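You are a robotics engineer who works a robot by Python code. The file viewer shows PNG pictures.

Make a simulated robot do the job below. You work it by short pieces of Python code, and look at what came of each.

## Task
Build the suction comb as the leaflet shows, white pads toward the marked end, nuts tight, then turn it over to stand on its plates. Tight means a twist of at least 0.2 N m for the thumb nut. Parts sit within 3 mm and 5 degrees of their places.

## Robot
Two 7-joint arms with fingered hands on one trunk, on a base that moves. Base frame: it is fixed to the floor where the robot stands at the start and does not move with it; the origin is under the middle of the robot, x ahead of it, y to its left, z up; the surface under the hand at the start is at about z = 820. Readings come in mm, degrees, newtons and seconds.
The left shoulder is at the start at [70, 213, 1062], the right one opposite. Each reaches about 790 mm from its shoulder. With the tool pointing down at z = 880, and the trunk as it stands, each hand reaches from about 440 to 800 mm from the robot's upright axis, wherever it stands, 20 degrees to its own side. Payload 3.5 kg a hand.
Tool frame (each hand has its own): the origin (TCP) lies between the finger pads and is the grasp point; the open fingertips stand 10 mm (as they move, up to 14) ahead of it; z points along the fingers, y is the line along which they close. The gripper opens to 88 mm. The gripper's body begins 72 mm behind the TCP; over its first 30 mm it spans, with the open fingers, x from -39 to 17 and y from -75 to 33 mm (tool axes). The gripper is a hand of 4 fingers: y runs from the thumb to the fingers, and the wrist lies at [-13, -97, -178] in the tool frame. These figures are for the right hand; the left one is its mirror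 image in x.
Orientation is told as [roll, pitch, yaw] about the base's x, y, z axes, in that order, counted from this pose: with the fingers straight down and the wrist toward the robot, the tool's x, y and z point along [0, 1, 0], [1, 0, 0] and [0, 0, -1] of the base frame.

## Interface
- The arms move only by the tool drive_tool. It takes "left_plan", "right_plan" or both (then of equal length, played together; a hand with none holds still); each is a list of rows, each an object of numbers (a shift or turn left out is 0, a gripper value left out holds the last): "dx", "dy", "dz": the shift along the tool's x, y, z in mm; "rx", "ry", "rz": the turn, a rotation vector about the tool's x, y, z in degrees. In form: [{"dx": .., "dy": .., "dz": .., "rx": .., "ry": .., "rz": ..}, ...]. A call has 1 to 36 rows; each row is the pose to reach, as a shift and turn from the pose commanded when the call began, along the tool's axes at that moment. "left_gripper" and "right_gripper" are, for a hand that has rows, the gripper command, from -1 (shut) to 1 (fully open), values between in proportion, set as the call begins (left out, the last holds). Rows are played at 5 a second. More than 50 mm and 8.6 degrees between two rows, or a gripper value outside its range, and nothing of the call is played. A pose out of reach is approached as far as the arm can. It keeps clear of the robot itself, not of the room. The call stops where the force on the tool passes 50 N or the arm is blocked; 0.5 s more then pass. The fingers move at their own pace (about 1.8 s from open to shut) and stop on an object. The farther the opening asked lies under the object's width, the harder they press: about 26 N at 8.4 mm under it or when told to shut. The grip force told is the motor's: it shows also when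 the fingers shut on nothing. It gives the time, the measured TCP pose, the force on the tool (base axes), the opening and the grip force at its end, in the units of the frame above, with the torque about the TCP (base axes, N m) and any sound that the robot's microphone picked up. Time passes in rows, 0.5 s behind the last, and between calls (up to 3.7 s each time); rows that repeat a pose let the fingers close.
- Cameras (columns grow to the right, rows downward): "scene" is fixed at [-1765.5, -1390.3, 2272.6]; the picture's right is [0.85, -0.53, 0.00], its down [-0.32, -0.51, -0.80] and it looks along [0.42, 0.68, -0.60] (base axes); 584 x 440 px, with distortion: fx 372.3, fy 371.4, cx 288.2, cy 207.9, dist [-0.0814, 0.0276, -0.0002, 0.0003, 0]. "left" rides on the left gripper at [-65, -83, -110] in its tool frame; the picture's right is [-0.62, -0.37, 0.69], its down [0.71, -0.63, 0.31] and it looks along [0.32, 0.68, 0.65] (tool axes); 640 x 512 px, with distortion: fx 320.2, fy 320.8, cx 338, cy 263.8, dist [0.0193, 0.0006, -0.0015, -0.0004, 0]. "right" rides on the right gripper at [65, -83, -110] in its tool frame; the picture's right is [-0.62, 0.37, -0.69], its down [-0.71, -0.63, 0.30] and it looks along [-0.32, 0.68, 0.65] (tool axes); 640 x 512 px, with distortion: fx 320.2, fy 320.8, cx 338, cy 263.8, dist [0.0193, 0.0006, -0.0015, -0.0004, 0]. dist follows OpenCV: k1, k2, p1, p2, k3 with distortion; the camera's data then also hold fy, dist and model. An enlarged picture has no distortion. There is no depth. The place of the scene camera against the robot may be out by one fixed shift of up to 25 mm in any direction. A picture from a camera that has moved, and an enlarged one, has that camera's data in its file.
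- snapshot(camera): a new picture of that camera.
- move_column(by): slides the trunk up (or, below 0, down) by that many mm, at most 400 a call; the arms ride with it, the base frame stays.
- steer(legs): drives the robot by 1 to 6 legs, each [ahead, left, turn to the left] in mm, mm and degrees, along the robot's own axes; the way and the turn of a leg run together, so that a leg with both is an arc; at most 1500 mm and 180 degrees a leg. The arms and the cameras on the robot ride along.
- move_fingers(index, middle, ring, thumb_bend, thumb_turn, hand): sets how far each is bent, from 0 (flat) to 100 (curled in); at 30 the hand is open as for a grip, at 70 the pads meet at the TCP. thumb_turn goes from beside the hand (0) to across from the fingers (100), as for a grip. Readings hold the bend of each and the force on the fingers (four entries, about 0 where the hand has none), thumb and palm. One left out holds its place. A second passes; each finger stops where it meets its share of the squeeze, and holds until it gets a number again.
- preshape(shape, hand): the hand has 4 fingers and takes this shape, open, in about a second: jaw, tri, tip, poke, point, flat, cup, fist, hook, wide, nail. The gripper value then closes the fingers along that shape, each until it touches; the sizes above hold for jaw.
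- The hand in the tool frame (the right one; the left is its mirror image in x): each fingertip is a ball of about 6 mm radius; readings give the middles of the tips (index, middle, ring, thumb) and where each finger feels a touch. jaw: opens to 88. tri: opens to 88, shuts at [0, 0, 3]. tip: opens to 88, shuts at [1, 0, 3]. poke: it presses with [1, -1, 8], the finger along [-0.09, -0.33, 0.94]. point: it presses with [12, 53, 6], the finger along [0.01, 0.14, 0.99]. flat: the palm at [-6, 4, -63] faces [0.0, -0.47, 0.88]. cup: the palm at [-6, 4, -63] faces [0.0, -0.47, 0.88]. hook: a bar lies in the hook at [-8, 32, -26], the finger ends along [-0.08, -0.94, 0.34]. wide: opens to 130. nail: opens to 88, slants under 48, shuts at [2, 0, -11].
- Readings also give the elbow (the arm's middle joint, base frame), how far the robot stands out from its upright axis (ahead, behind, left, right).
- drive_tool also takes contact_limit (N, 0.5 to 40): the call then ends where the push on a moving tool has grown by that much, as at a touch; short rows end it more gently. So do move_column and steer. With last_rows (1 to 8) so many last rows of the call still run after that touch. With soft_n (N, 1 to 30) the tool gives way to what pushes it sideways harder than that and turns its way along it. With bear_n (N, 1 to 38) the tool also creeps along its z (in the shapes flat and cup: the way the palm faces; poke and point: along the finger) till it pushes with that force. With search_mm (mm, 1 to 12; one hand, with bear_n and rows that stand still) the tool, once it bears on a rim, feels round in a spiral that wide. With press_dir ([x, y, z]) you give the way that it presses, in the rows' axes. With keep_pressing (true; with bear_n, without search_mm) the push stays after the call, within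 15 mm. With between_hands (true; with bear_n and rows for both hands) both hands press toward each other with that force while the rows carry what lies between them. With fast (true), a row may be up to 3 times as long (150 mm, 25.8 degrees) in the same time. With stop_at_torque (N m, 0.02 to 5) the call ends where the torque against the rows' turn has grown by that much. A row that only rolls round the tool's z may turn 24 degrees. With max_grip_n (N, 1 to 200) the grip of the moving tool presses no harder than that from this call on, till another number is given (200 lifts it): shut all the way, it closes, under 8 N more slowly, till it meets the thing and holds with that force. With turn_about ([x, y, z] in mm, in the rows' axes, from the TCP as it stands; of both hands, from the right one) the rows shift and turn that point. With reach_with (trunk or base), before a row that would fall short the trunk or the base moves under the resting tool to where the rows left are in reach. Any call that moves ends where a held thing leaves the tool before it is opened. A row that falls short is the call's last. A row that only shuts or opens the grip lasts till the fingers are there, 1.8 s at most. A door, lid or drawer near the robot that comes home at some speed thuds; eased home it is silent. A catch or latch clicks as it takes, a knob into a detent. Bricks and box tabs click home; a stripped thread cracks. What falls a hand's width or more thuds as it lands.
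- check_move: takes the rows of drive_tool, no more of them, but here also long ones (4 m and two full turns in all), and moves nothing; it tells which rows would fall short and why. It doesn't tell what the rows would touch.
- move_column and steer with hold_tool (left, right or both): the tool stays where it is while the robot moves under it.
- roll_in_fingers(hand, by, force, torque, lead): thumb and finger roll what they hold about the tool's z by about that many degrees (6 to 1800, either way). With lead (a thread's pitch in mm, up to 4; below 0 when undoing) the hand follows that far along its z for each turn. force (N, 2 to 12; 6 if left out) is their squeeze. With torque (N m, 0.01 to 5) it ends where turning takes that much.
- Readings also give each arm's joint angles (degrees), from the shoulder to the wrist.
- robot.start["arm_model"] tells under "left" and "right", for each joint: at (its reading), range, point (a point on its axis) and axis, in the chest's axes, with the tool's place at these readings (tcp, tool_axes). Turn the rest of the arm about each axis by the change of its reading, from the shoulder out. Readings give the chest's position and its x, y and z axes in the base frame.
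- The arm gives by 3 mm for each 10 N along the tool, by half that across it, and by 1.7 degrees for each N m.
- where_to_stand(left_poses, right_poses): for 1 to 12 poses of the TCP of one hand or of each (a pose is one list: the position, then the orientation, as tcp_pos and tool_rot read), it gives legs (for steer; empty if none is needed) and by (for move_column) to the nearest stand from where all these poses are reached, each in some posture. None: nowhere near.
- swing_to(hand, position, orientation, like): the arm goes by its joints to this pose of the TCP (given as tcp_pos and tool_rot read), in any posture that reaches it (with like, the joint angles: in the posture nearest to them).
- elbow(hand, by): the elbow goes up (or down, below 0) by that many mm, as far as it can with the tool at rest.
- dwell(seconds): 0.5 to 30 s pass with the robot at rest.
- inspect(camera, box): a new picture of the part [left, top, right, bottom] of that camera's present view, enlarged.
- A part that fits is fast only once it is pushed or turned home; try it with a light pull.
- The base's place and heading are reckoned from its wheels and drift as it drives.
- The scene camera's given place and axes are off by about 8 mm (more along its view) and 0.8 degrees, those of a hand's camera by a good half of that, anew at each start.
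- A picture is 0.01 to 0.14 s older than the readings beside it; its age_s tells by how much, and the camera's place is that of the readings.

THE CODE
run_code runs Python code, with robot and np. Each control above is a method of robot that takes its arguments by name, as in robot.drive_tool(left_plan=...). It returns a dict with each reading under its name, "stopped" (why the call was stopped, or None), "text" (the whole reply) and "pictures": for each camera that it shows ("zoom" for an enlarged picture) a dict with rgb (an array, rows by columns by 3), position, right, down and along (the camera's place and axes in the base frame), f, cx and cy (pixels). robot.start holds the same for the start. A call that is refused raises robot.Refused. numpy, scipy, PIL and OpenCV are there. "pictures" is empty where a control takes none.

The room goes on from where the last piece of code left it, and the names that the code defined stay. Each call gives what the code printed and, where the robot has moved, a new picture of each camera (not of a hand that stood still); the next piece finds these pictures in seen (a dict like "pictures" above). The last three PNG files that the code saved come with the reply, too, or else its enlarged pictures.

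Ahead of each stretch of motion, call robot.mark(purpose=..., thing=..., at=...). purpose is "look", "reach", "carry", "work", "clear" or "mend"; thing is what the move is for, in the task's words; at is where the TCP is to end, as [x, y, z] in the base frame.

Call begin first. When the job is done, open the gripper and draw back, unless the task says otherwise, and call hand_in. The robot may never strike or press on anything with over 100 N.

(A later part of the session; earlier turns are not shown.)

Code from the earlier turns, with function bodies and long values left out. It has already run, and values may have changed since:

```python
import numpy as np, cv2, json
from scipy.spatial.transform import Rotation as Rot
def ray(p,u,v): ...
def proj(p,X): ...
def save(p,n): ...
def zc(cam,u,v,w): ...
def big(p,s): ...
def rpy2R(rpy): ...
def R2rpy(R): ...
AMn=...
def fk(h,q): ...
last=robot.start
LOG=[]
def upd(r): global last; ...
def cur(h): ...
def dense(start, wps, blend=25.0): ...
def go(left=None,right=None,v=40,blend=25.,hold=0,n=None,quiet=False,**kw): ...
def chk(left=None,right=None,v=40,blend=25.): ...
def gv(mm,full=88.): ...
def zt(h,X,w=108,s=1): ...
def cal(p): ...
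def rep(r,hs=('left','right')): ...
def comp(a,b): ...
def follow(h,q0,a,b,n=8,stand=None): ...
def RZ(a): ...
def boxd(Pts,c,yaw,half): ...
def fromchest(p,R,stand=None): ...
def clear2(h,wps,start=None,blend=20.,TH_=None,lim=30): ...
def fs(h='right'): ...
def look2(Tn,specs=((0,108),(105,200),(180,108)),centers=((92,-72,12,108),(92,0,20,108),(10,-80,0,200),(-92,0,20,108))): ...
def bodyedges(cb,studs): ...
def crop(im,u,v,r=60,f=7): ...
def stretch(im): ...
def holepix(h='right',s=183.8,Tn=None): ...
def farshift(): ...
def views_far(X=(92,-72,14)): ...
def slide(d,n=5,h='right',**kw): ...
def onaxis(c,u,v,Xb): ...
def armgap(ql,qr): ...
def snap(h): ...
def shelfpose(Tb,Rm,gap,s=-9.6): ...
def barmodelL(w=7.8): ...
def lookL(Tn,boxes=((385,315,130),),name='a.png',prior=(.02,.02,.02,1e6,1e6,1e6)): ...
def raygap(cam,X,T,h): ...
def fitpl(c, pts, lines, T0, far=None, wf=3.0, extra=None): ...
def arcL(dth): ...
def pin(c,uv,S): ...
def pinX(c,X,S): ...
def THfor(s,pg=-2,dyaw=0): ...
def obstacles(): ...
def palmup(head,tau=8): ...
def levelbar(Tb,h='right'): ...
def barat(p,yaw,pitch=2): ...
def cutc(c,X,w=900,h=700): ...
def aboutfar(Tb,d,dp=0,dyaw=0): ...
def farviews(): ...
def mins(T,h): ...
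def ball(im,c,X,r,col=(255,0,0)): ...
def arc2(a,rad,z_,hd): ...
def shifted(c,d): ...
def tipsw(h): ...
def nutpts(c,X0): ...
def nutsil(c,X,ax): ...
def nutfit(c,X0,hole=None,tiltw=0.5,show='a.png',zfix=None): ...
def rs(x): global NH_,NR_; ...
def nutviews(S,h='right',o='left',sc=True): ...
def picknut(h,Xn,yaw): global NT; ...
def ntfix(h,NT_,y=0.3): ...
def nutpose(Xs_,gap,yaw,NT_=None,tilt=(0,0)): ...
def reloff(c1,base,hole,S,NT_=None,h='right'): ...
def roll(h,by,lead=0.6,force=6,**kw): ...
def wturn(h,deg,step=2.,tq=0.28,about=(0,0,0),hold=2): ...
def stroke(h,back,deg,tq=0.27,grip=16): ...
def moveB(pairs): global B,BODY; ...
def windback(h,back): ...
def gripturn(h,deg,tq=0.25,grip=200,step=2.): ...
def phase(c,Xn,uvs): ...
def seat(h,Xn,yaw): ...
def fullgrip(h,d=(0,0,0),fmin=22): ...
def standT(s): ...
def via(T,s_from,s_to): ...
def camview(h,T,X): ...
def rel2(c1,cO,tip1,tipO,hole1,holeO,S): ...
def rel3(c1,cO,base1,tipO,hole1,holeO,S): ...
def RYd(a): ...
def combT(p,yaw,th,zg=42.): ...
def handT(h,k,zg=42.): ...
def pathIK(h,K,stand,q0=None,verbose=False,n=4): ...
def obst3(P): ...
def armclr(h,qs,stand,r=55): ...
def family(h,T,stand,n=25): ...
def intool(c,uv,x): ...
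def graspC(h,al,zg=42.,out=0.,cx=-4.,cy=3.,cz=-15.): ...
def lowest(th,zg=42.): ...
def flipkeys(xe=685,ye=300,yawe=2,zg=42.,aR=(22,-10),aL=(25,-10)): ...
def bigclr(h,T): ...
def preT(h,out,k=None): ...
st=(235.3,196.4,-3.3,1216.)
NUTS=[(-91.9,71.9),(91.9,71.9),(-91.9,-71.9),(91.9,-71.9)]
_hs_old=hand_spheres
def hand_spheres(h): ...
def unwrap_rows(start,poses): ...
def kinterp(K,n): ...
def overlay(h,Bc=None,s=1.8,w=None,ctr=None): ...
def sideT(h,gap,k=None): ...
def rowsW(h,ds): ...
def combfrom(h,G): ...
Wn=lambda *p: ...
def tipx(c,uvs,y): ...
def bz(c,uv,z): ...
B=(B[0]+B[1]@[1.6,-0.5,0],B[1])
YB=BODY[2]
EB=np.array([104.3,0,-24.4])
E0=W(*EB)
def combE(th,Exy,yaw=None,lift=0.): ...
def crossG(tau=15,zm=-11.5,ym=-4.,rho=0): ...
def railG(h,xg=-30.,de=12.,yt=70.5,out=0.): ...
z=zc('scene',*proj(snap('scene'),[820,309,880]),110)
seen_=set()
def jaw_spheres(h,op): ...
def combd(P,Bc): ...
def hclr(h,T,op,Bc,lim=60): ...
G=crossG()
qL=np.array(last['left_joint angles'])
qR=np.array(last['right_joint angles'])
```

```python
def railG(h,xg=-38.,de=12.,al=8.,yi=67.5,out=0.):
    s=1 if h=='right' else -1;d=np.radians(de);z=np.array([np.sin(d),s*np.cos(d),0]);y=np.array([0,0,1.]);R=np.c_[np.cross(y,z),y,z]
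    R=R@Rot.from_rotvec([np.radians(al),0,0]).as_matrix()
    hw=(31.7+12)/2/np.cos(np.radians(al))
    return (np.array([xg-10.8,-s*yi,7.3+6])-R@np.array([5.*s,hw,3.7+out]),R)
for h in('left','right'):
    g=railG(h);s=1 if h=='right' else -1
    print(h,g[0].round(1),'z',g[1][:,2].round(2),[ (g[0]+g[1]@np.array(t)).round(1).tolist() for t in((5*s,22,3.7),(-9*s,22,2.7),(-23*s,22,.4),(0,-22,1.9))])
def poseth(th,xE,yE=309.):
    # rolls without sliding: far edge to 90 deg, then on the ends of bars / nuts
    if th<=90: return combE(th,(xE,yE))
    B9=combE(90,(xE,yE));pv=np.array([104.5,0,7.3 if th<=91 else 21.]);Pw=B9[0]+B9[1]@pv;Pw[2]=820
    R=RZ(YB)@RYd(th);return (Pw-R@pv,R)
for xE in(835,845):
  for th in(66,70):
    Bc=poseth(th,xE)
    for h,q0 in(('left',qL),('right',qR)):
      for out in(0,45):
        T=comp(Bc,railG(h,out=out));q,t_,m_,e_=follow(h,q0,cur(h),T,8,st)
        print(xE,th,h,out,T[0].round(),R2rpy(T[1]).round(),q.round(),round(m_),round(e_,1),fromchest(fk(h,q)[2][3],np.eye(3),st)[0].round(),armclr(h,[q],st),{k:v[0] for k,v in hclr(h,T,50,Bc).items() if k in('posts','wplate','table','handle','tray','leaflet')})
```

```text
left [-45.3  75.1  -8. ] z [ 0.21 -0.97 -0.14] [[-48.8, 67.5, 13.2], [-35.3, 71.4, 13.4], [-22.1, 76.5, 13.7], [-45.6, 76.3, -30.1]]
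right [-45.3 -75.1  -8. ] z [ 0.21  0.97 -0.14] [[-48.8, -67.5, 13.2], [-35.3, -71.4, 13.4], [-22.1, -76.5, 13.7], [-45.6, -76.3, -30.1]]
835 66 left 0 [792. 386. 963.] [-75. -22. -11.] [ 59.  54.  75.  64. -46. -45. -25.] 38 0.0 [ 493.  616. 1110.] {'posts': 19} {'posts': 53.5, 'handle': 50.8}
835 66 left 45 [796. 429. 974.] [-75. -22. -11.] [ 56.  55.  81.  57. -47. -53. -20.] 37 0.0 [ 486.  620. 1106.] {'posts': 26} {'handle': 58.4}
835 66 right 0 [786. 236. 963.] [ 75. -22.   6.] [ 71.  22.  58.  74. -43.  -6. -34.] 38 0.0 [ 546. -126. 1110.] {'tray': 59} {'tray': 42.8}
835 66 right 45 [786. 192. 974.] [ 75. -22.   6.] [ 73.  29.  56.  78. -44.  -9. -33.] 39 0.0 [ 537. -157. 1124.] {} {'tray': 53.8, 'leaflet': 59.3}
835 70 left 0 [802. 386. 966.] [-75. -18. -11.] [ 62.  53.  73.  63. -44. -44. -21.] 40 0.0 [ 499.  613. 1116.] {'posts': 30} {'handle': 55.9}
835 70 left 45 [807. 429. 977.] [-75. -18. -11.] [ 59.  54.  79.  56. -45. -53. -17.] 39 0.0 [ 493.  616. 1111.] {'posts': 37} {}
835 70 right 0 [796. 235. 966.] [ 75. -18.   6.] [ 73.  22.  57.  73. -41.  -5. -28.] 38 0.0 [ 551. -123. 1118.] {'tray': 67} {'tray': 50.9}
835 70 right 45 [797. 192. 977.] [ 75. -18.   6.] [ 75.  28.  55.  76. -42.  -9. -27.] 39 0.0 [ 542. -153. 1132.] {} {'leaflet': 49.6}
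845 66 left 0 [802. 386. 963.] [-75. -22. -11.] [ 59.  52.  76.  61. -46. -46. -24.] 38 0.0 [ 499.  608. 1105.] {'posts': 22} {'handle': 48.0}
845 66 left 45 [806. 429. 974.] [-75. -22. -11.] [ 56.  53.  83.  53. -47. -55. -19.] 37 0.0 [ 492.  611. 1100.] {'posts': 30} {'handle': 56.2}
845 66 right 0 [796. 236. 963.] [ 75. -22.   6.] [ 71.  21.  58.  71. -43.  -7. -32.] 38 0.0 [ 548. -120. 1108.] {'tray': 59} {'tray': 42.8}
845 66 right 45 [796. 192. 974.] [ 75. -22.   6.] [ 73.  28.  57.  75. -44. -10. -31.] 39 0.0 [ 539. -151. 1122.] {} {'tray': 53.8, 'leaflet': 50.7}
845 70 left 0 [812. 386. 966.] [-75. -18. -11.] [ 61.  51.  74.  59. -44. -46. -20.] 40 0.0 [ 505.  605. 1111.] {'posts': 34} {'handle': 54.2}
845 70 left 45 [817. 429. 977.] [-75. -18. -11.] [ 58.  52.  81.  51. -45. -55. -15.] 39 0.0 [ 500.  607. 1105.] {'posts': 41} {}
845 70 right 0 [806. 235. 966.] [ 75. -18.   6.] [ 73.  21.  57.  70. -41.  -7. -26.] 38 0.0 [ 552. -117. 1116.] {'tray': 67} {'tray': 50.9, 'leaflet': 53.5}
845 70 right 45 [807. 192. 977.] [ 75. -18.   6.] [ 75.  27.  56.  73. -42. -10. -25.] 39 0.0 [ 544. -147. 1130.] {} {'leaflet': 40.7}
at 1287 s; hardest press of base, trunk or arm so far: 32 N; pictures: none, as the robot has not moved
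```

```python
def simpath(h,q,start,wps,op,Bc,blend=20.,n=14,pr=True):
    X=dense(start,wps,blend);idx=np.linspace(0,len(X)-1,n+1).round().astype(int);prev=start;best={};rg=AMn[h]['rg']
    for j,i in enumerate(range(0,len(X),3)):
        T=(X[i,:3],Rot.from_quat(X[i,3:]).as_matrix());o_=op(i/len(X)) if callable(op) else op
        for k,v in hclr(h,T,o_,Bc,45).items():
            if v[0]<best.get(k,(99,))[0]: best[k]=(v[0],v[1],round(i/len(X),2))
    for i in idx[1:]:
        T=(X[i,:3],Rot.from_quat(X[i,3:]).as_matrix());q,t_,m_,e_=follow(h,q,prev,T,2,st);prev=T
        if pr: print('  ',T[0].round(),R2rpy(T[1]).round(),q.round().astype(int),round(m_),round(e_,1),armclr(h,[q],st))
    print(h,'len',len(X),best);return q
def crossG(tau=15,zm=-11.5,ym=-4.,rho=0,xm=-92.):
    t=np.radians(tau);z=np.array([np.sin(t),0,-np.cos(t)]);y=np.array([np.cos(t),0,np.sin(t)]);R=np.c_[np.cross(y,z),y,z]@RYd(rho)
    return (np.array([xm,ym,zm])-R@[0,0,2.5],R)
TL=cur('left');TR=cur('right')
L1=(TL[0]+[-25,35,45],rpy2R([-52,-4,-2.4]))
print(hclr('left',L1,88,B))
Gp=comp(B,crossG(zm=25,xm=-99))
q=simpath('left',qL,TL,[L1],88,B,n=3)
L2=(np.array([712,368,915.]),rpy2R([-20,-13,-2.3]))
q=simpath('left',q,L1,[L2,comp(B,crossG(zm=50,xm=-102)),Gp],lambda s:max(34,88-54*s*2.2),B,n=6)
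q=simpath('left',q,Gp,[comp(B,crossG(zm=2,xm=-93.5)),comp(B,crossG(xm=-93.5))],34,B,n=2,blend=8)
def rollpose(th,xE1=835.,th1=50.):
    u=np.clip((th-4)/(th1-4),0,1);u=u*u*(3-2*u)*0.3+0.7*u**1.5
    return combE(th,E0[:2]+(np.array([xE1,308.8])-E0[:2])*u)
prev=comp(B,crossG())
for th in range(4,72,6):
    T=comp(rollpose(th),crossG());q,t_,m_,e_=follow('left',q,prev,T,2,st);prev=T
    print(th,T[0].round(),R2rpy(T[1]).round(),q.round().astype(int),round(m_),round(e_,1),armclr('left',[q],st))
```

```text
{'stack': (34.8, 0)}
   [814. 392. 915.] [-61.  -1.  -2.] [ 78  58  58  78 -19 -23 -28] 64 0.0 {'posts': 47}
   [805. 404. 931.] [-56.  -3.  -2.] [ 86  62  54  85 -14 -20 -32] 59 0.0 {'posts': 61}
   [797. 416. 945.] [-52.  -4.  -2.] [ 92  66  51  91  -9 -17 -37] 53 0.0 {}
left len 74 {'rail': (28.5, 10, 0.0), 'bar': (21.2, 10, 0.0), 'stack': (-2.4, 0, 0.0), 'nut': (28.2, 10, 0.0)}
   [772. 402. 936.] [-43.  -7.  -2.] [ 97  69  48 103  -4  -2 -45] 41 0.0 {}
   [748. 388. 928.] [-33.  -9.  -2.] [ 99  70  47 114  -1  13 -53] 30 0.0 {}
   [723. 374. 919.] [-24. -12.  -2.] [ 98  69  46 123   0  30 -59] 21 0.0 {}
   [714. 352. 910.] [-14. -14.  -2.] [ 96  61  47 127   3  47 -58] 17 0.0 {}
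   [717. 324. 901.] [ -5. -15.  -2.] [ 94  46  54 126  27  61 -37] 17 0.0 {}
   [721. 309. 872.] [  0. -15.  -2.] [ 88  37  58 120  39  67 -27] 21 0.0 {}
left len 311 {'stack': (-2.8, 0, 0.38), 'nut': (37.1, 10, 0.69), 'fit': (4.8, 5, 0.99), 'cross': (20.8, 15, 0.99), 'rail': (35.5, 10, 0.99), 'table': (38.6, 15, 0.99)}
   [726. 309. 854.] [  0. -15.  -2.] [ 90  34  50 117  29  66 -30] 26 0.0 {}
   [727. 309. 835.] [  0. -15.  -2.] [ 90  31  45 114  22  66 -31] 29 0.0 {}
left len 39 {'rail': (18.0, 10, 0.85), 'cross': (1.6, 10, 0.92), 'stack': (2.3, 7, 0.77), 'nut': (36.3, 10, 0.23), 'fit': (3.8, 5, 0.08), 'table': (3.1, 15, 0.92), 'bar': (37.6, 11, 0.92)}
4 [730. 309. 849.] [  0. -11.  -2.] [ 90  34  53 114  36  60 -26] 30 0.0 {}
10 [730. 309. 869.] [ 0. -5. -2.] [ 95  33  56 114  48  49 -17] 30 0.0 {}
16 [727. 309. 889.] [-0.  1. -2.] [103  30  52 114  50  37 -11] 30 0.0 {}
22 [724. 309. 908.] [ 0.  7. -2.] [111  27  48 113  49  24  -9] 30 0.0 {}
28 [720. 309. 926.] [-0. 13. -2.] [116  25  46 111  48  12  -9] 32 0.0 {}
34 [718. 310. 943.] [-0. 19. -2.] [119  23  44 107  48   1 -10] 35 0.0 {}
40 [717. 310. 958.] [ 0. 25. -2.] [122  21  43 103  48 -10 -11] 36 0.0 {}
46 [718. 310. 972.] [ 0. 31. -2.] [123  18  41  97  48 -21 -14] 36 0.0 {}
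52 [726. 309. 985.] [-0. 37. -2.] [123  14  38  88  48 -33 -17] 36 0.0 {}
58 [744. 308. 995.] [ 0. 43. -2.] [120   7  33  75  47 -47 -22] 30 0.0 {}
64 [ 762.  308. 1004.] [ 0. 49. -2.] [116  -1  23  59  44 -65 -25] 22 0.0 {}
70 [ 782.  307. 1010.] [-0. 55. -2.] [108  -6   8  42  26 -84 -15] 17 0.0 {}
at 1287 s; hardest press of base, trunk or arm so far: 32 N; pictures: none, as the robot has not moved
```

```python
for tau,ym,op in((15,-4,34),(18,-4,34),(15,10,34),(18,10,34),(18,-14,34),(15,-4,40)):
    o=[]
    for zm in(50,38,28,18,8,0,-6,-11):
        best=None
        for xm in np.arange(-112,-88,0.5):
            c=hclr('left',comp(B,crossG(tau,zm,ym,xm=xm)),op,B,30);m=min(v[0] for k,v in c.items() if k!='table')
            if best is None or m>best[0]: best=(m,xm)
        o.append((zm,best[1],best[0]))
    print(tau,ym,op,o)
```

```text
15 -4 34 [(50, np.float64(-112.0), 20.8), (38, np.float64(-104.0), 12.6), (28, np.float64(-98.0), 6.8), (18, np.float64(-96.5), 5.2), (8, np.float64(-96.5), 5.2), (0, np.float64(-94.5), 3.1), (-6, np.float64(-93.5), 1.9), (-11, np.float64(-93.0), 1.8)]
18 -4 34 [(50, np.float64(-112.0), 22.8), (38, np.float64(-103.5), 13.8), (28, np.float64(-97.5), 7.8), (18, np.float64(-95.5), 5.9), (8, np.float64(-95.5), 5.9), (0, np.float64(-93.5), 4.3), (-6, np.float64(-92.0), 2.8), (-11, np.float64(-92.0), 2.6)]
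15 10 34 [(50, np.float64(-112.0), 20.8), (38, np.float64(-104.0), 12.6), (28, np.float64(-98.0), 6.8), (18, np.float64(-96.5), 5.2), (8, np.float64(-96.5), 5.2), (0, np.float64(-94.5), 3.1), (-6, np.float64(-93.5), 1.9), (-11, np.float64(-93.0), 1.8)]
18 10 34 [(50, np.float64(-112.0), 22.8), (38, np.float64(-103.5), 13.8), (28, np.float64(-97.5), 7.8), (18, np.float64(-95.5), 5.9), (8, np.float64(-95.5), 5.9), (0, np.float64(-93.5), 4.3), (-6, np.float64(-92.0), 2.8), (-11, np.float64(-92.0), 2.6)]
18 -14 34 [(50, np.float64(-112.0), 22.8), (38, np.float64(-103.5), 13.8), (28, np.float64(-97.5), 7.8), (18, np.float64(-95.5), 5.9), (8, np.float64(-95.5), 5.9), (0, np.float64(-93.5), 4.3), (-6, np.float64(-92.0), 2.8), (-11, np.float64(-92.0), 2.6)]
15 -4 40 [(50, np.float64(-112.0), 18.9), (38, np.float64(-106.5), 13.4), (28, np.float64(-100.5), 7.4), (18, np.float64(-99.0), 5.6), (8, np.float64(-99.0), 5.6), (0, np.float64(-97.0), 3.8), (-6, np.float64(-96.0), 2.4), (-11, np.float64(-95.5), 2.4)]
at 1287 s; hardest press of base, trunk or arm so far: 32 N; pictures: none, as the robot has not moved
```

```python
TH1=62.;XE1=840.
Bh=combE(TH1,(XE1,308.8))
Rs=comp(Bh,railG('right',out=52))
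L1=(TL[0]+[-45,38,40],rpy2R([-48,-5,-2.4]))
L0=(TL[0]+[-4,18,12],TL[1]);R0_=(TR[0]+[0,-20,14],TR[1])
print(Rs[0].round(),R2rpy(Rs[1]).round(),clear2('right',[R0_,Rs]),clear2('left',[L0,L1]),hclr('left',L1,88,B),hclr('right',Rs,88,B))
for th in(20,40,62): print(th,hclr('right',Rs,88,rollpose(th,XE1)))
chk(left=[L0,L1],right=[R0_,Rs],v=25)
```

```text
[781. 186. 973.] [ 74. -26.   6.] {('hand', 'body'): (np.float64(26.2), 0.0, 8), ('hand', 'stack'): (np.float64(8.3), 0.0, 0), ('hand', 'leaflet'): (np.float64(28.5), 0.18, 11)} {('hand', 'body'): (np.float64(27.8), 0.0, 8), ('hand', 'stack'): (np.float64(15.5), 0.0, 0)} {'stack': (35.1, 0)} {'tray': (46.8, 22), 'leaflet': (55.9, 12)}
20 {'rail': (59.6, 15), 'bar': (55.3, 15), 'stack': (51.4, 5), 'nut': (44.4, 15), 'tray': (46.8, 22), 'leaflet': (55.9, 12)}
40 {'rail': (44.8, 15), 'bar': (44.8, 15), 'stack': (45.7, 0), 'nut': (44.1, 15), 'tray': (46.8, 22), 'leaflet': (55.9, 12)}
62 {'rail': (51.1, 15), 'bar': (47.2, 0), 'stack': (45.9, 0), 'nut': (42.9, 0), 'tray': (46.8, 22), 'leaflet': (55.9, 12)}
rows 10
every row is in reach
left fingertips at the last pose, as now bent (base frame): [[845.0, 421.0, 959.0], [848.0, 429.0, 948.0], [849.0, 441.0, 939.0], [705.0, 431.0, 943.0]]
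right fingertips at the last pose, as now bent (base frame): [[840.0, 181.0, 1011.0], [848.0, 179.0, 999.0], [854.0, 173.0, 987.0], [717.0, 165.0, 945.0]]
at 1287 s; hardest press of base, trunk or arm so far: 32 N; pictures: scene
```

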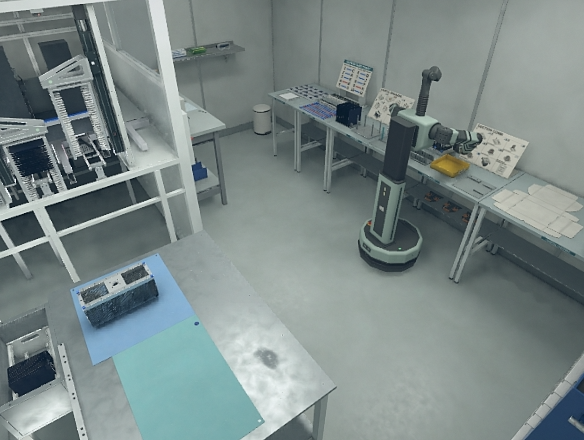

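```python
robot.mark(purpose='clear',thing='plate stack of the suction comb',at=[float(x) for x in L1[0].round()])
r=go(left=[L0,L1],right=[R0_,Rs],v=25)
robot.mark(purpose='reach',thing='near cross member of the suction comb',at=[728.,309.,835.])
for h in('left','right'):
    r=upd(robot.preshape(shape='jaw',hand=h))
rep(r);fs('left');fs('right');print(last['left_elbow'],last['right_elbow'])
```

```text
t 1289.2 stopped: None 
  left [776.5, 417.3, 941.2] [-47.9, -5.1, -2.5] F [0.2, 0.1, 0.1] T [-0.03, -0.01, -0.03] op 129.8 gf 0.1 q [93, 71, 53, 99, -4, -11, -44]
  right [779.6, 183.5, 972.1] [74.3, -26.1, 6.2] F [0.7, 0.3, 0.1] T [-0.02, 0.0, 0.01] op 130.2 gf 0.0 q [79, 24, 38, 77, -61, -2, -28]
  >> ['hardest press of base, trunk or arm so far: 32 N']
t 1291.0 stopped: None 
  left [776.3, 417.7, 941.2] [-47.9, -5.0, -2.5] F [0.2, -0.7, 0.5] T [0.02, -0.01, 0.0] op 80.8 gf 0.0 q [93, 71, 53, 99, -4, -11, -44]
  right [779.8, 183.6, 972.1] [74.3, -26.0, 6.2] F [-0.8, -0.4, -0.1] T [0.01, 0.02, 0.02] op 85.8 gf 0.0 q [79, 24, 38, 77, -61, -2, -28]
  >> ['hardest press of base, trunk or arm so far: 32 N']
  t 1291.0 [31.0, 30.0, 30.0, 36.0, 97.0] [[-5.0, 49.1, 2.2], [9.2, 49.6, 3.4], [22.4, 49.9, -0.2], [-0.4, -49.5, 0.8]] 80.8 0.0 [0.0, 0.1, 0.0, 0.0, 0.0, 0.0]
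  t 1291.0 [31.0, 29.0, 28.0, 30.0, 97.0] [[5.1, 49.8, 2.1], [-9.5, 50.6, 3.9], [-23.1, 53.5, -0.9], [1.0, -50.6, 1.2]] 85.8 0.0 [0.1, 0.1, 0.0, 0.0, 0.0, 0.0]
[453.1, 670.6, 1207.8] [552.9, -141.1, 1141.7]
at 1291 s; hardest press of base, trunk or arm so far: 32 N; pictures: scene, right, left
```

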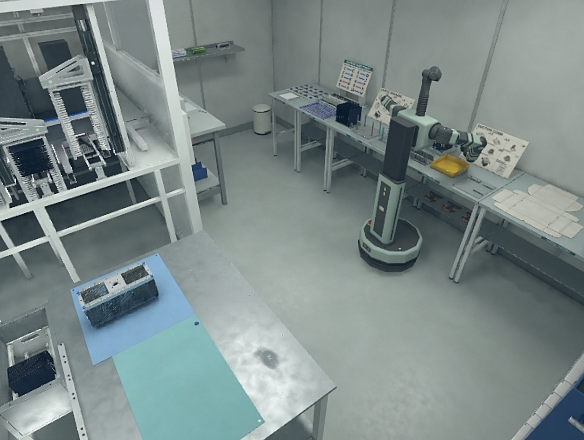

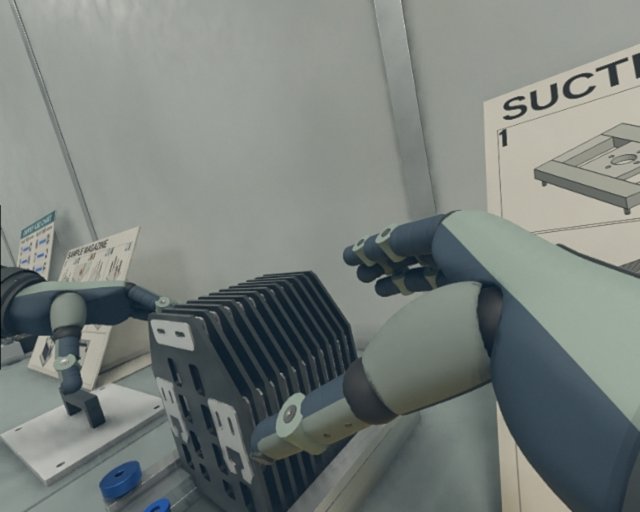

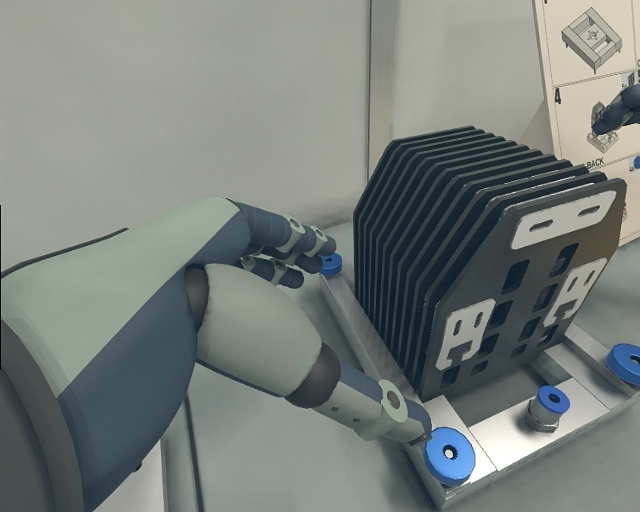

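```python
def lines(c,Bc,segs,col=(255,0,0)):
    im=np.ascontiguousarray(c['rgb']).copy()
    for a,b in segs:
        P=[Bc[0]+Bc[1]@np.array(p,float) for p in(a,b)]
        for s in np.linspace(0,1,max(2,int(np.linalg.norm(P[1]-P[0])/6))):
            X=P[0]+(P[1]-P[0])*s
            if (X-c['position'])@c['along']>20:
                u,v=proj(c,X)
                if abs(u)<5000 and abs(v)<5000: cv2.circle(im,(int(round(u)),int(round(v))),1,col,-1)
    return im
def combsegs():
    S=[]
    for s in(-1,1):
        for z in(0,-24.4): S+=[((s*104.3,-80,z),(s*104.3,80,z)),((-104.3,s*80,z),(104.3,s*80,z))]
        S+=[((s*79.6,-43.5,0),(s*79.6,43.5,0)),((-104.3,s*80,7.3),(104.3,s*80,7.3)),((-104.3,s*64,7.3),(104.3,s*64,7.3))]
        for t in(-1,1):
            S+=[((s*104.3,t*80,7.3),(s*104.3,t*80,-24.4)),((s*54.3,t*62.5,0),(s*54.3,t*62.5,89)),((s*54.3,t*62.5,89),(s*54.3,t*32.5,137)),((s*79.6,t*43.5,0),(s*54.3,t*43.5,0))]
        S+=[((s*54.3,-32.5,137),(s*54.3,32.5,137))]
    for x,y,r_,z in[(a,b,12.9,21) for a,b in NUTS]+[(-91.9,0,7,25),(91.9,0,7,25)]:
        for a in np.arange(0,360,30): p=(x+r_*np.cos(np.radians(a)),y+r_*np.sin(np.radians(a)),z);S.append((p,p))
    return S
SEG=combsegs()
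c=big(cal(zt('left',B[0]+B[1]@[-80,5,10],250)),1.8)
save(lines(c,B,SEG),'a.png');save(c,'b.png')
```

```text
at 1294 s; hardest press of base, trunk or arm so far: 32 N; pictures: a.png, b.png
```

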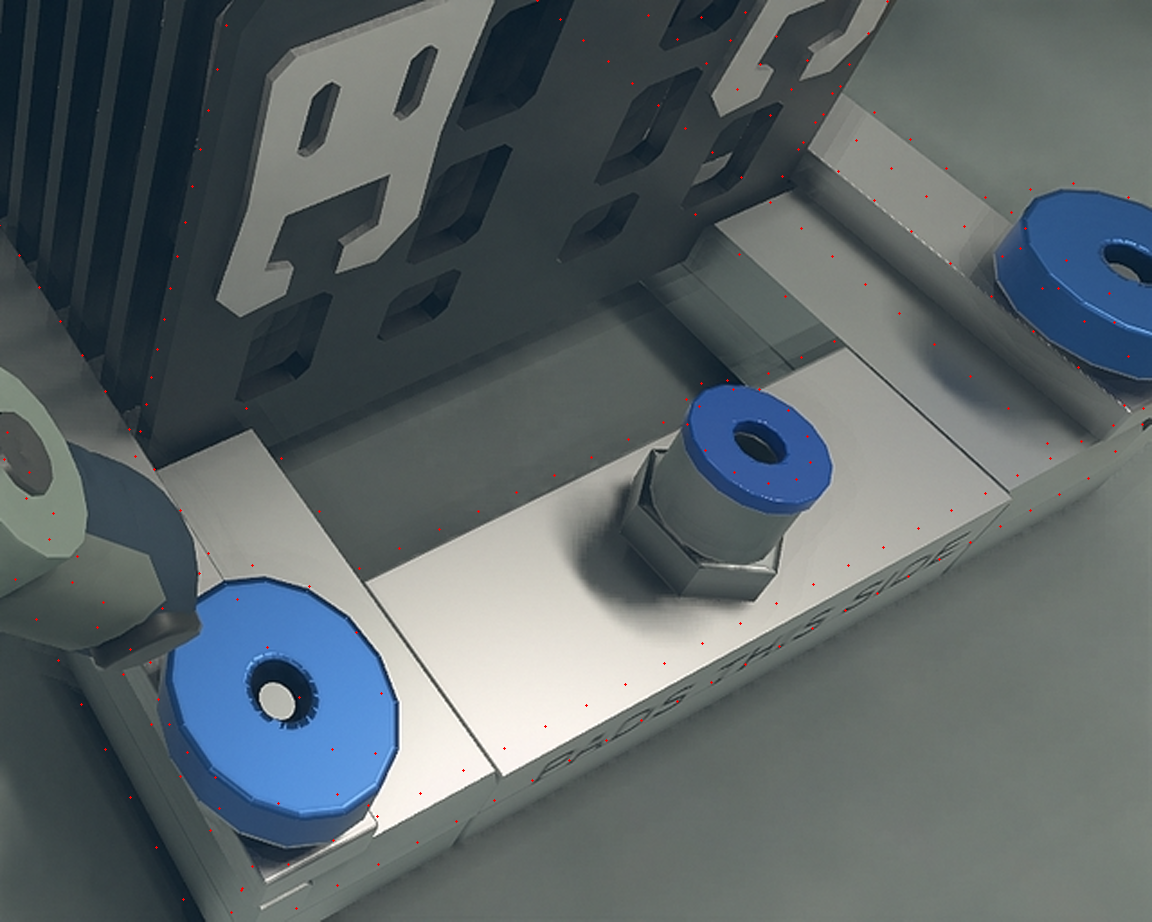

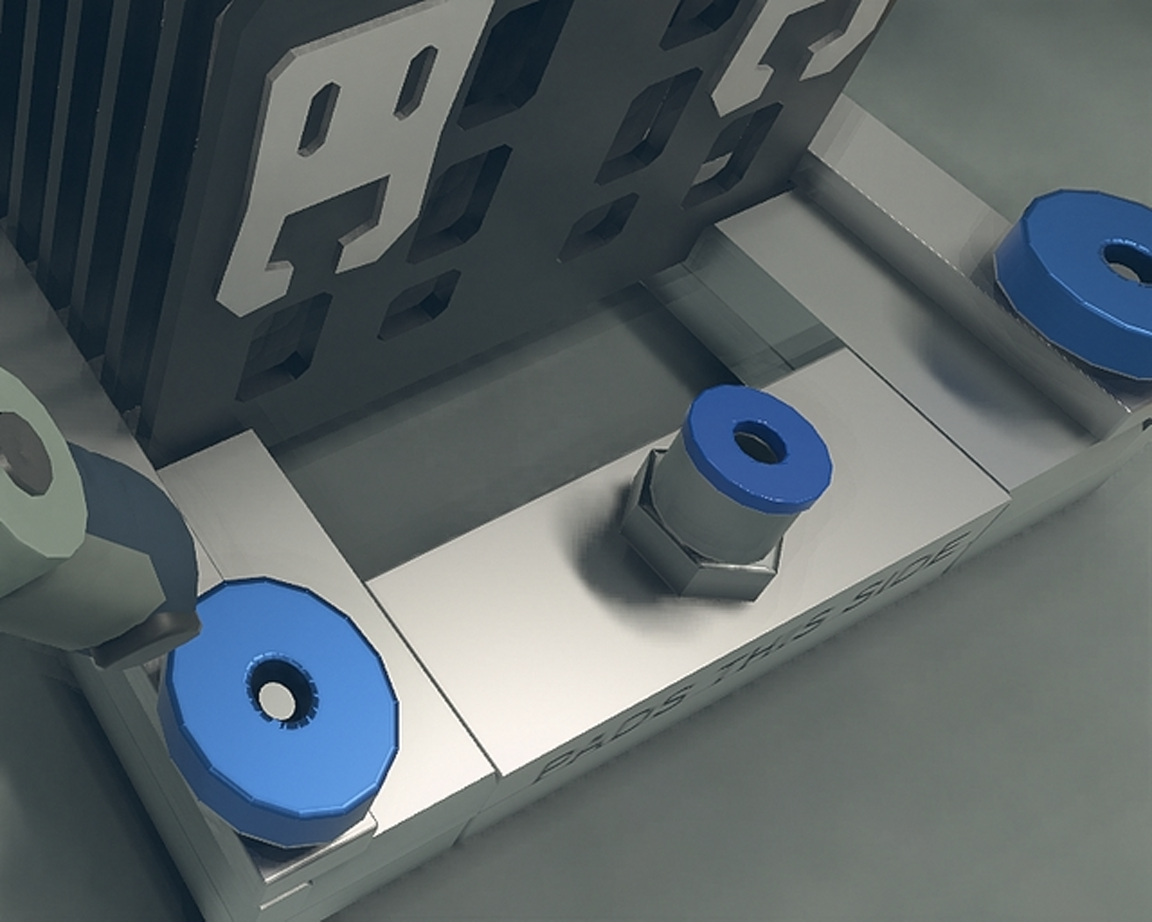

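```python
RHO=6.
g=crossG(rho=RHO);print([(g[0]+g[1]@np.array(t)).round(1).tolist() for t in((-5.2,18.5,3.7),(9,18.5,2.7),(22.4,18.5,.3),(0,-18.5,1.9))])
g=crossG(rho=-RHO);print([(g[0]+g[1]@np.array(t)).round(1).tolist() for t in((-5.2,18.5,3.7),(9,18.5,2.7),(22.4,18.5,.3),(0,-18.5,1.9))])
```

```text
[[-73.7, -9.0, -8.4], [-74.3, 5.0, -6.0], [-75.3, 18.0, -2.3], [-110.0, -4.1, -15.7]]
[[-74.0, -9.3, -7.3], [-73.8, 4.9, -7.8], [-74.1, 18.5, -6.9], [-110.0, -3.9, -15.7]]
at 1294 s; hardest press of base, trunk or arm so far: 32 N; pictures: none, as the robot has not moved
```

```python
RHO=-6.
CG_=lambda tau,zm,xm: crossG(tau,zm,-4.,RHO,xm)
Gp=comp(B,CG_(17,36,-104))
L2=(np.array([706,384,925.]),rpy2R([-26,-13,-2.3]))
L3=comp(B,crossG(17,62,8,-10,-114))
q=simpath('left',np.array(last['left_joint angles']),cur('left'),[L2,L3,Gp],lambda s:max(36,88-52*s*2.5),B,n=6)
chk(left=[L2,L3,Gp],v=26,blend=20)
```

```text
[754. 407. 936.] [-41.  -8.  -2.] [ 95  73  51 108  -1   0 -50] 36 0.0 {}
   [730. 396. 931.] [-34. -10.  -2.] [ 96  75  50 117   0  13 -57] 27 0.0 {}
   [709. 383. 925.] [-26. -13.  -2.] [ 95  75  49 125  -2  26 -64] 19 0.0 {}
   [706. 357. 918.] [-19. -15.  -2.] [ 93  67  49 128  -4  42 -66] 16 0.0 {}
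   [707. 330. 910.] [-12. -17.  -2.] [ 91  57  50 129  -3  57 -64] 15 0.0 {}
   [716. 310. 883.] [ -6. -17.  -2.] [ 87  46  52 124   4  65 -57] 17 0.0 {}
left len 244 {'stack': (11.3, 0, 0.31), 'nut': (40.0, 10, 1.0), 'fit': (11.1, 5, 1.0), 'cross': (31.3, 15, 1.0), 'rail': (42.8, 10, 1.0)}
rows 13
every row is in reach
left fingertips at the last pose, as now bent (base frame): [[763.0, 303.0, 895.0], [766.0, 317.0, 893.0], [766.0, 331.0, 895.0], [669.0, 312.0, 867.0]]
at 1296 s; hardest press of base, trunk or arm so far: 32 N; pictures: scene
```

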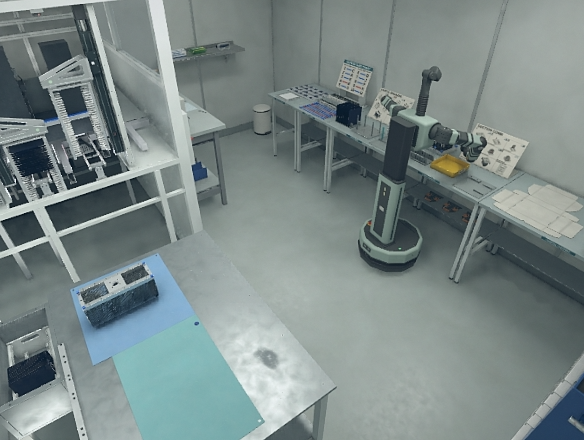

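```python
r=go(left=[L2,L3,Gp],v=26,blend=20,left_gripper=gv(36),max_grip_n=200);fs('left')
c=big(cal(zt('left',B[0]+B[1]@[-80,5,10],300)),1.8)
save(lines(c,B,SEG),'a.png')
c2=big(cal(zt('right',B[0]+B[1]@[-80,5,55],200)),1.8);save(lines(c2,B,SEG),'b.png')
```

```text
t 1302.1 stopped: None 
  left [715.1, 309.8, 881.6] [-5.9, -17.2, -2.3] F [-0.3, 0.7, -0.3] T [-0.02, 0.01, 0.02] op 35.6 gf 0.1 q [85, 47, 53, 124, -1, 67, -62]
  >> ['hardest press of base, trunk or arm so far: 32 N']
  t 1302.1 [54.0, 53.0, 54.0, 54.0, 100.0] [[-4.9, 23.8, 3.4], [9.4, 24.5, 3.5], [23.1, 25.1, -0.6], [-0.6, -23.9, 2.6]] 35.6 0.1 [0.1, 0.0, 0.1, 0.0, 0.0, 0.0]
at 1305 s; hardest press of base, trunk or arm so far: 32 N; pictures: scene, left, a.png, b.png
```

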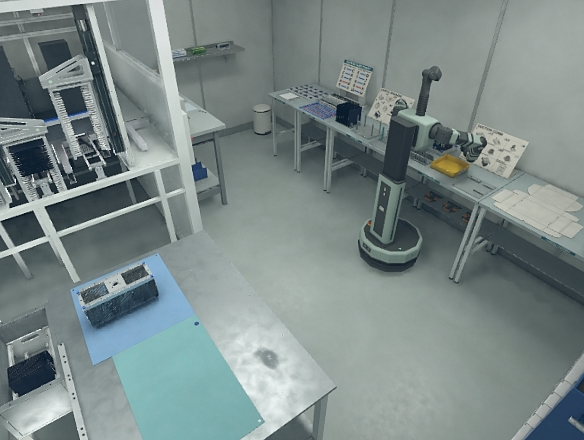

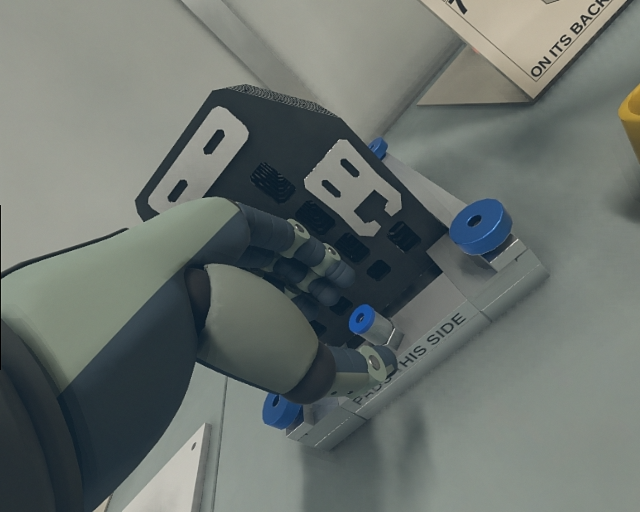

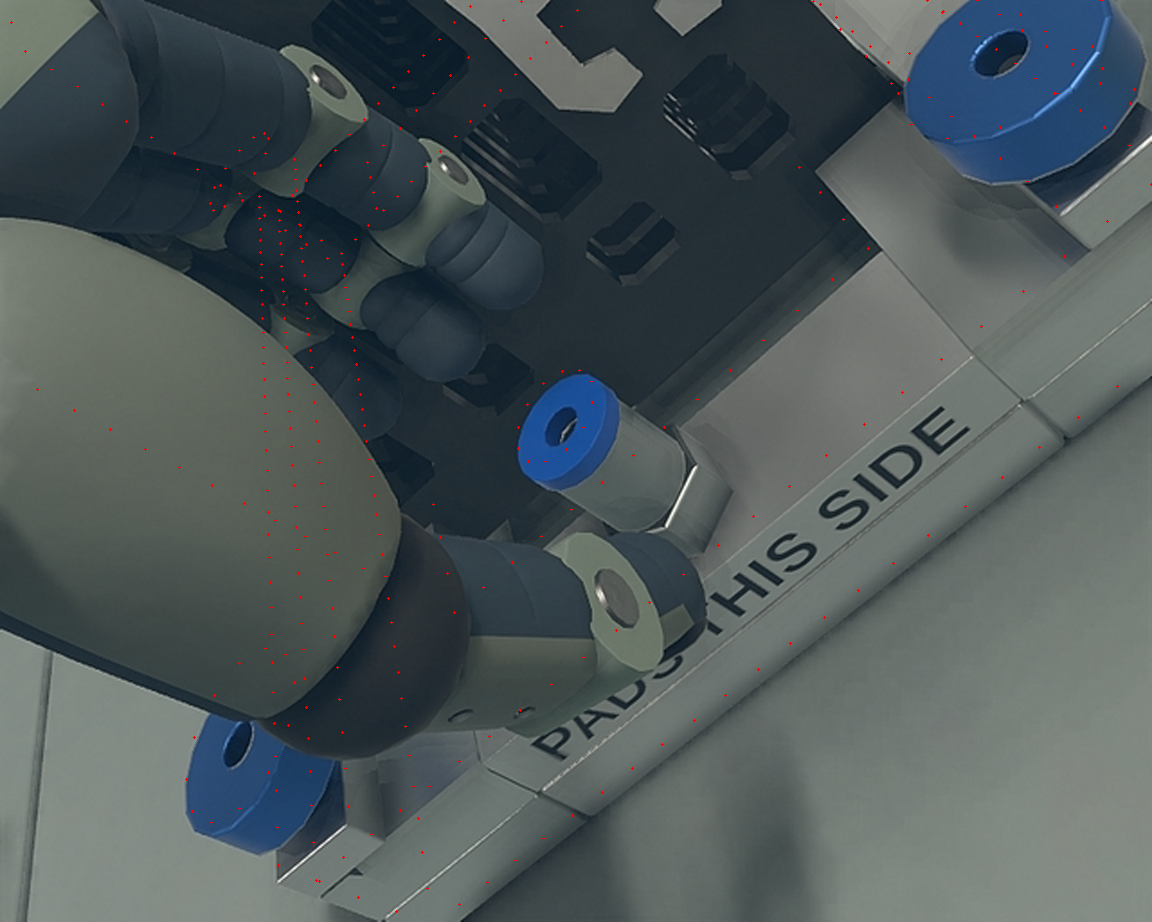

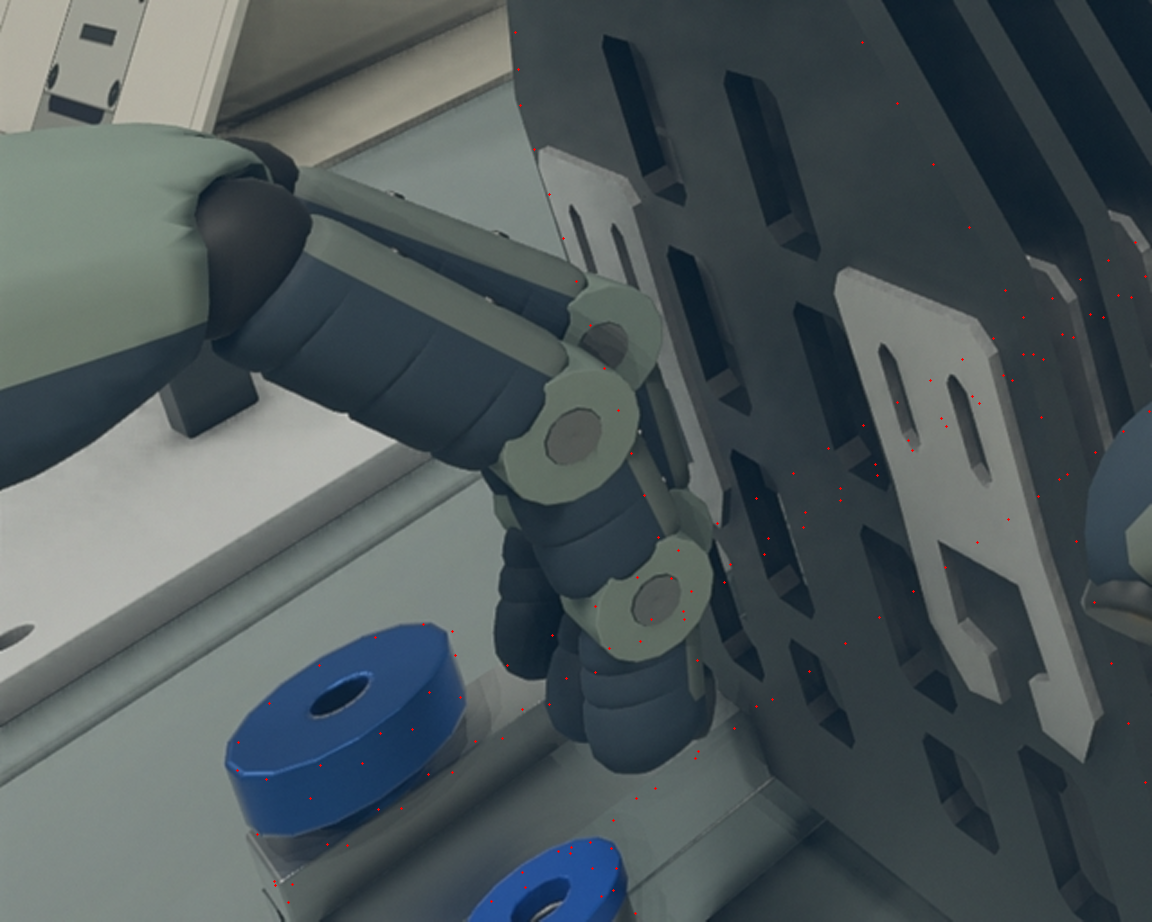

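```python
from scipy.optimize import least_squares
pts=[((-104.3,-43.5,0),(973,357)),((-104.3,43.5,0),(481,758)),((-79.6,-43.5,0),(881,250)),((-104.3,-43.5,-24.4),(1066,438)),((-104.3,43.5,-24.4),(590,817)),((-91.9,0,25),(562,427)),((-91.9,-71.9,21),(999,53)),((-91.9,71.9,21),(237,742)),((-104.3,-80,7.3),None)][:-1]
def res(x):
    Bc=(B[0]+x[:3],RZ(YB+x[3]));return np.concatenate([np.array(proj(c,Bc[0]+Bc[1]@np.array(p)))-uv for p,uv in pts])
s=least_squares(res,np.zeros(4));print(s.x.round(2),res(s.x).round(1))
def trir(ca,ua,cb,ub):
    A=np.zeros((3,3));b=np.zeros(3)
    for cc,u in((ca,ua),(cb,ub)):
        d=ray(cc,*u);d=d/np.linalg.norm(d);M=np.eye(3)-np.outer(d,d);A+=M;b+=M@cc['position']
    X=np.linalg.solve(A,b);return X
TLn=cur('left')
for ua,ub in(((323,80),(573,436)),((453,168),(656,600))):
    X=trir(c,ua,c2,ub);print('tool',(TLn[1].T@(X-TLn[0])).round(1),'body',(B[1].T@(X-B[0])).round(1),np.round(proj(c,X)),np.round(proj(c2,X)))
# outline of knuckles in the right picture, cut with the finger's plane
def onpl(cc,uv,yb):
    o=B[1].T@(cc['position']-B[0]);d=B[1].T@ray(cc,*uv);return o+d*(yb-o[1])/d[1]
for nm,uv,yb in(('idx PIP out',(638,410),-8),('idx DIP out',(712,575),-9),('idx tip out',(714,700),-9),('idx tip in',(584,720),-9),('mid PIP out',(661,330),8),('mid DIP out',(711,525),7),('idx PIP in',(497,470),-8)):
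    print(nm,onpl(c2,uv,yb).round(1))
print([ (B[1].T@(TLn[0]+TLn[1]@np.array(t)-B[0])).round(1).tolist() for t in last['left_fingertips']])
```

```text
[-3.12 -0.27  0.93  0.2 ] [-7.2 -1.6  1.7 -0.4 -4.2  2.1 -1.7  7.9  7.8 -3.6 -4.1 -3.9  7.9 -3.6
  0.2  3.7]
tool [-13.   36.4 -28.7] body [-79.8 -13.9  76.5] [321.  79.] [573. 438.]
tool [-11.3  32.4  -7.5] body [-77.4 -14.4  55. ] [449. 167.] [657. 605.]
idx PIP out [-71.7  -8.   72.7]
idx DIP out [-70.   -9.   51.1]
idx tip out [-73.5  -9.   38. ]
idx tip in [-85.6  -9.   45.6]
mid PIP out [-62.4   8.   72.5]
mid DIP out [-63.8   7.   47.7]
idx PIP in [-85.7  -8.   75.2]
[[-82.2, -9.1, 41.5], [-81.1, 5.1, 40.2], [-81.3, 19.2, 42.9], [-127.9, -4.8, 27.7]]
at 1305 s; hardest press of base, trunk or arm so far: 32 N; pictures: none, as the robot has not moved
```

```python
BLh=(B[0]+[-2.6,-0.2,0.5],B[1])
TAU=19.
W_=[comp(BLh,CG_(TAU,22,-99)),comp(BLh,CG_(TAU,6,-96)),comp(BLh,CG_(TAU,-2,-94.3)),comp(BLh,CG_(TAU,-10.6,-94))]
r=go(left=W_,v=6,blend=6,left_gripper=gv(33),contact_limit=4);fs('left')
TLn=cur('left');print([ (BLh[1].T@(TLn[0]+TLn[1]@np.array(t)-BLh[0])).round(1).tolist() for t in last['left_fingertips']])
c=big(cal(zt('left',B[0]+B[1]@[-90,-10,0],300)),1.6)
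save(lines(c,BLh,SEG),'a.png')
c2=big(cal(zt('right',B[0]+B[1]@[-80,5,25],170)),1.6);save(lines(c2,B,SEG),'b.png')
```

```text
t 1310.1 stopped: None 
  left [724.4, 311.0, 837.5] [-6.1, -18.5, -2.4] F [-0.4, 0.5, 1.2] T [-0.01, 0.02, 0.0] op 32.7 gf 0.1 q [84, 38, 39, 116, -23, 65, -70]
  >> ['hardest press of base, trunk or arm so far: 32 N']
  t 1310.1 [55.0, 55.0, 55.0, 56.0, 100.0] [[-4.5, 22.2, 3.1], [9.6, 22.8, 3.5], [23.0, 22.7, 0.0], [-0.7, -22.8, 2.8]] 32.7 0.1 [0.0, 0.0, 0.1, 0.1, 1.0, 0.0]
[[-72.1, -6.8, -2.8], [-70.9, 7.1, -4.4], [-71.6, 20.8, -2.5], [-114.7, -3.0, -17.2]]
at 1313 s; hardest press of base, trunk or arm so far: 32 N; pictures: scene, left, a.png, b.png
```

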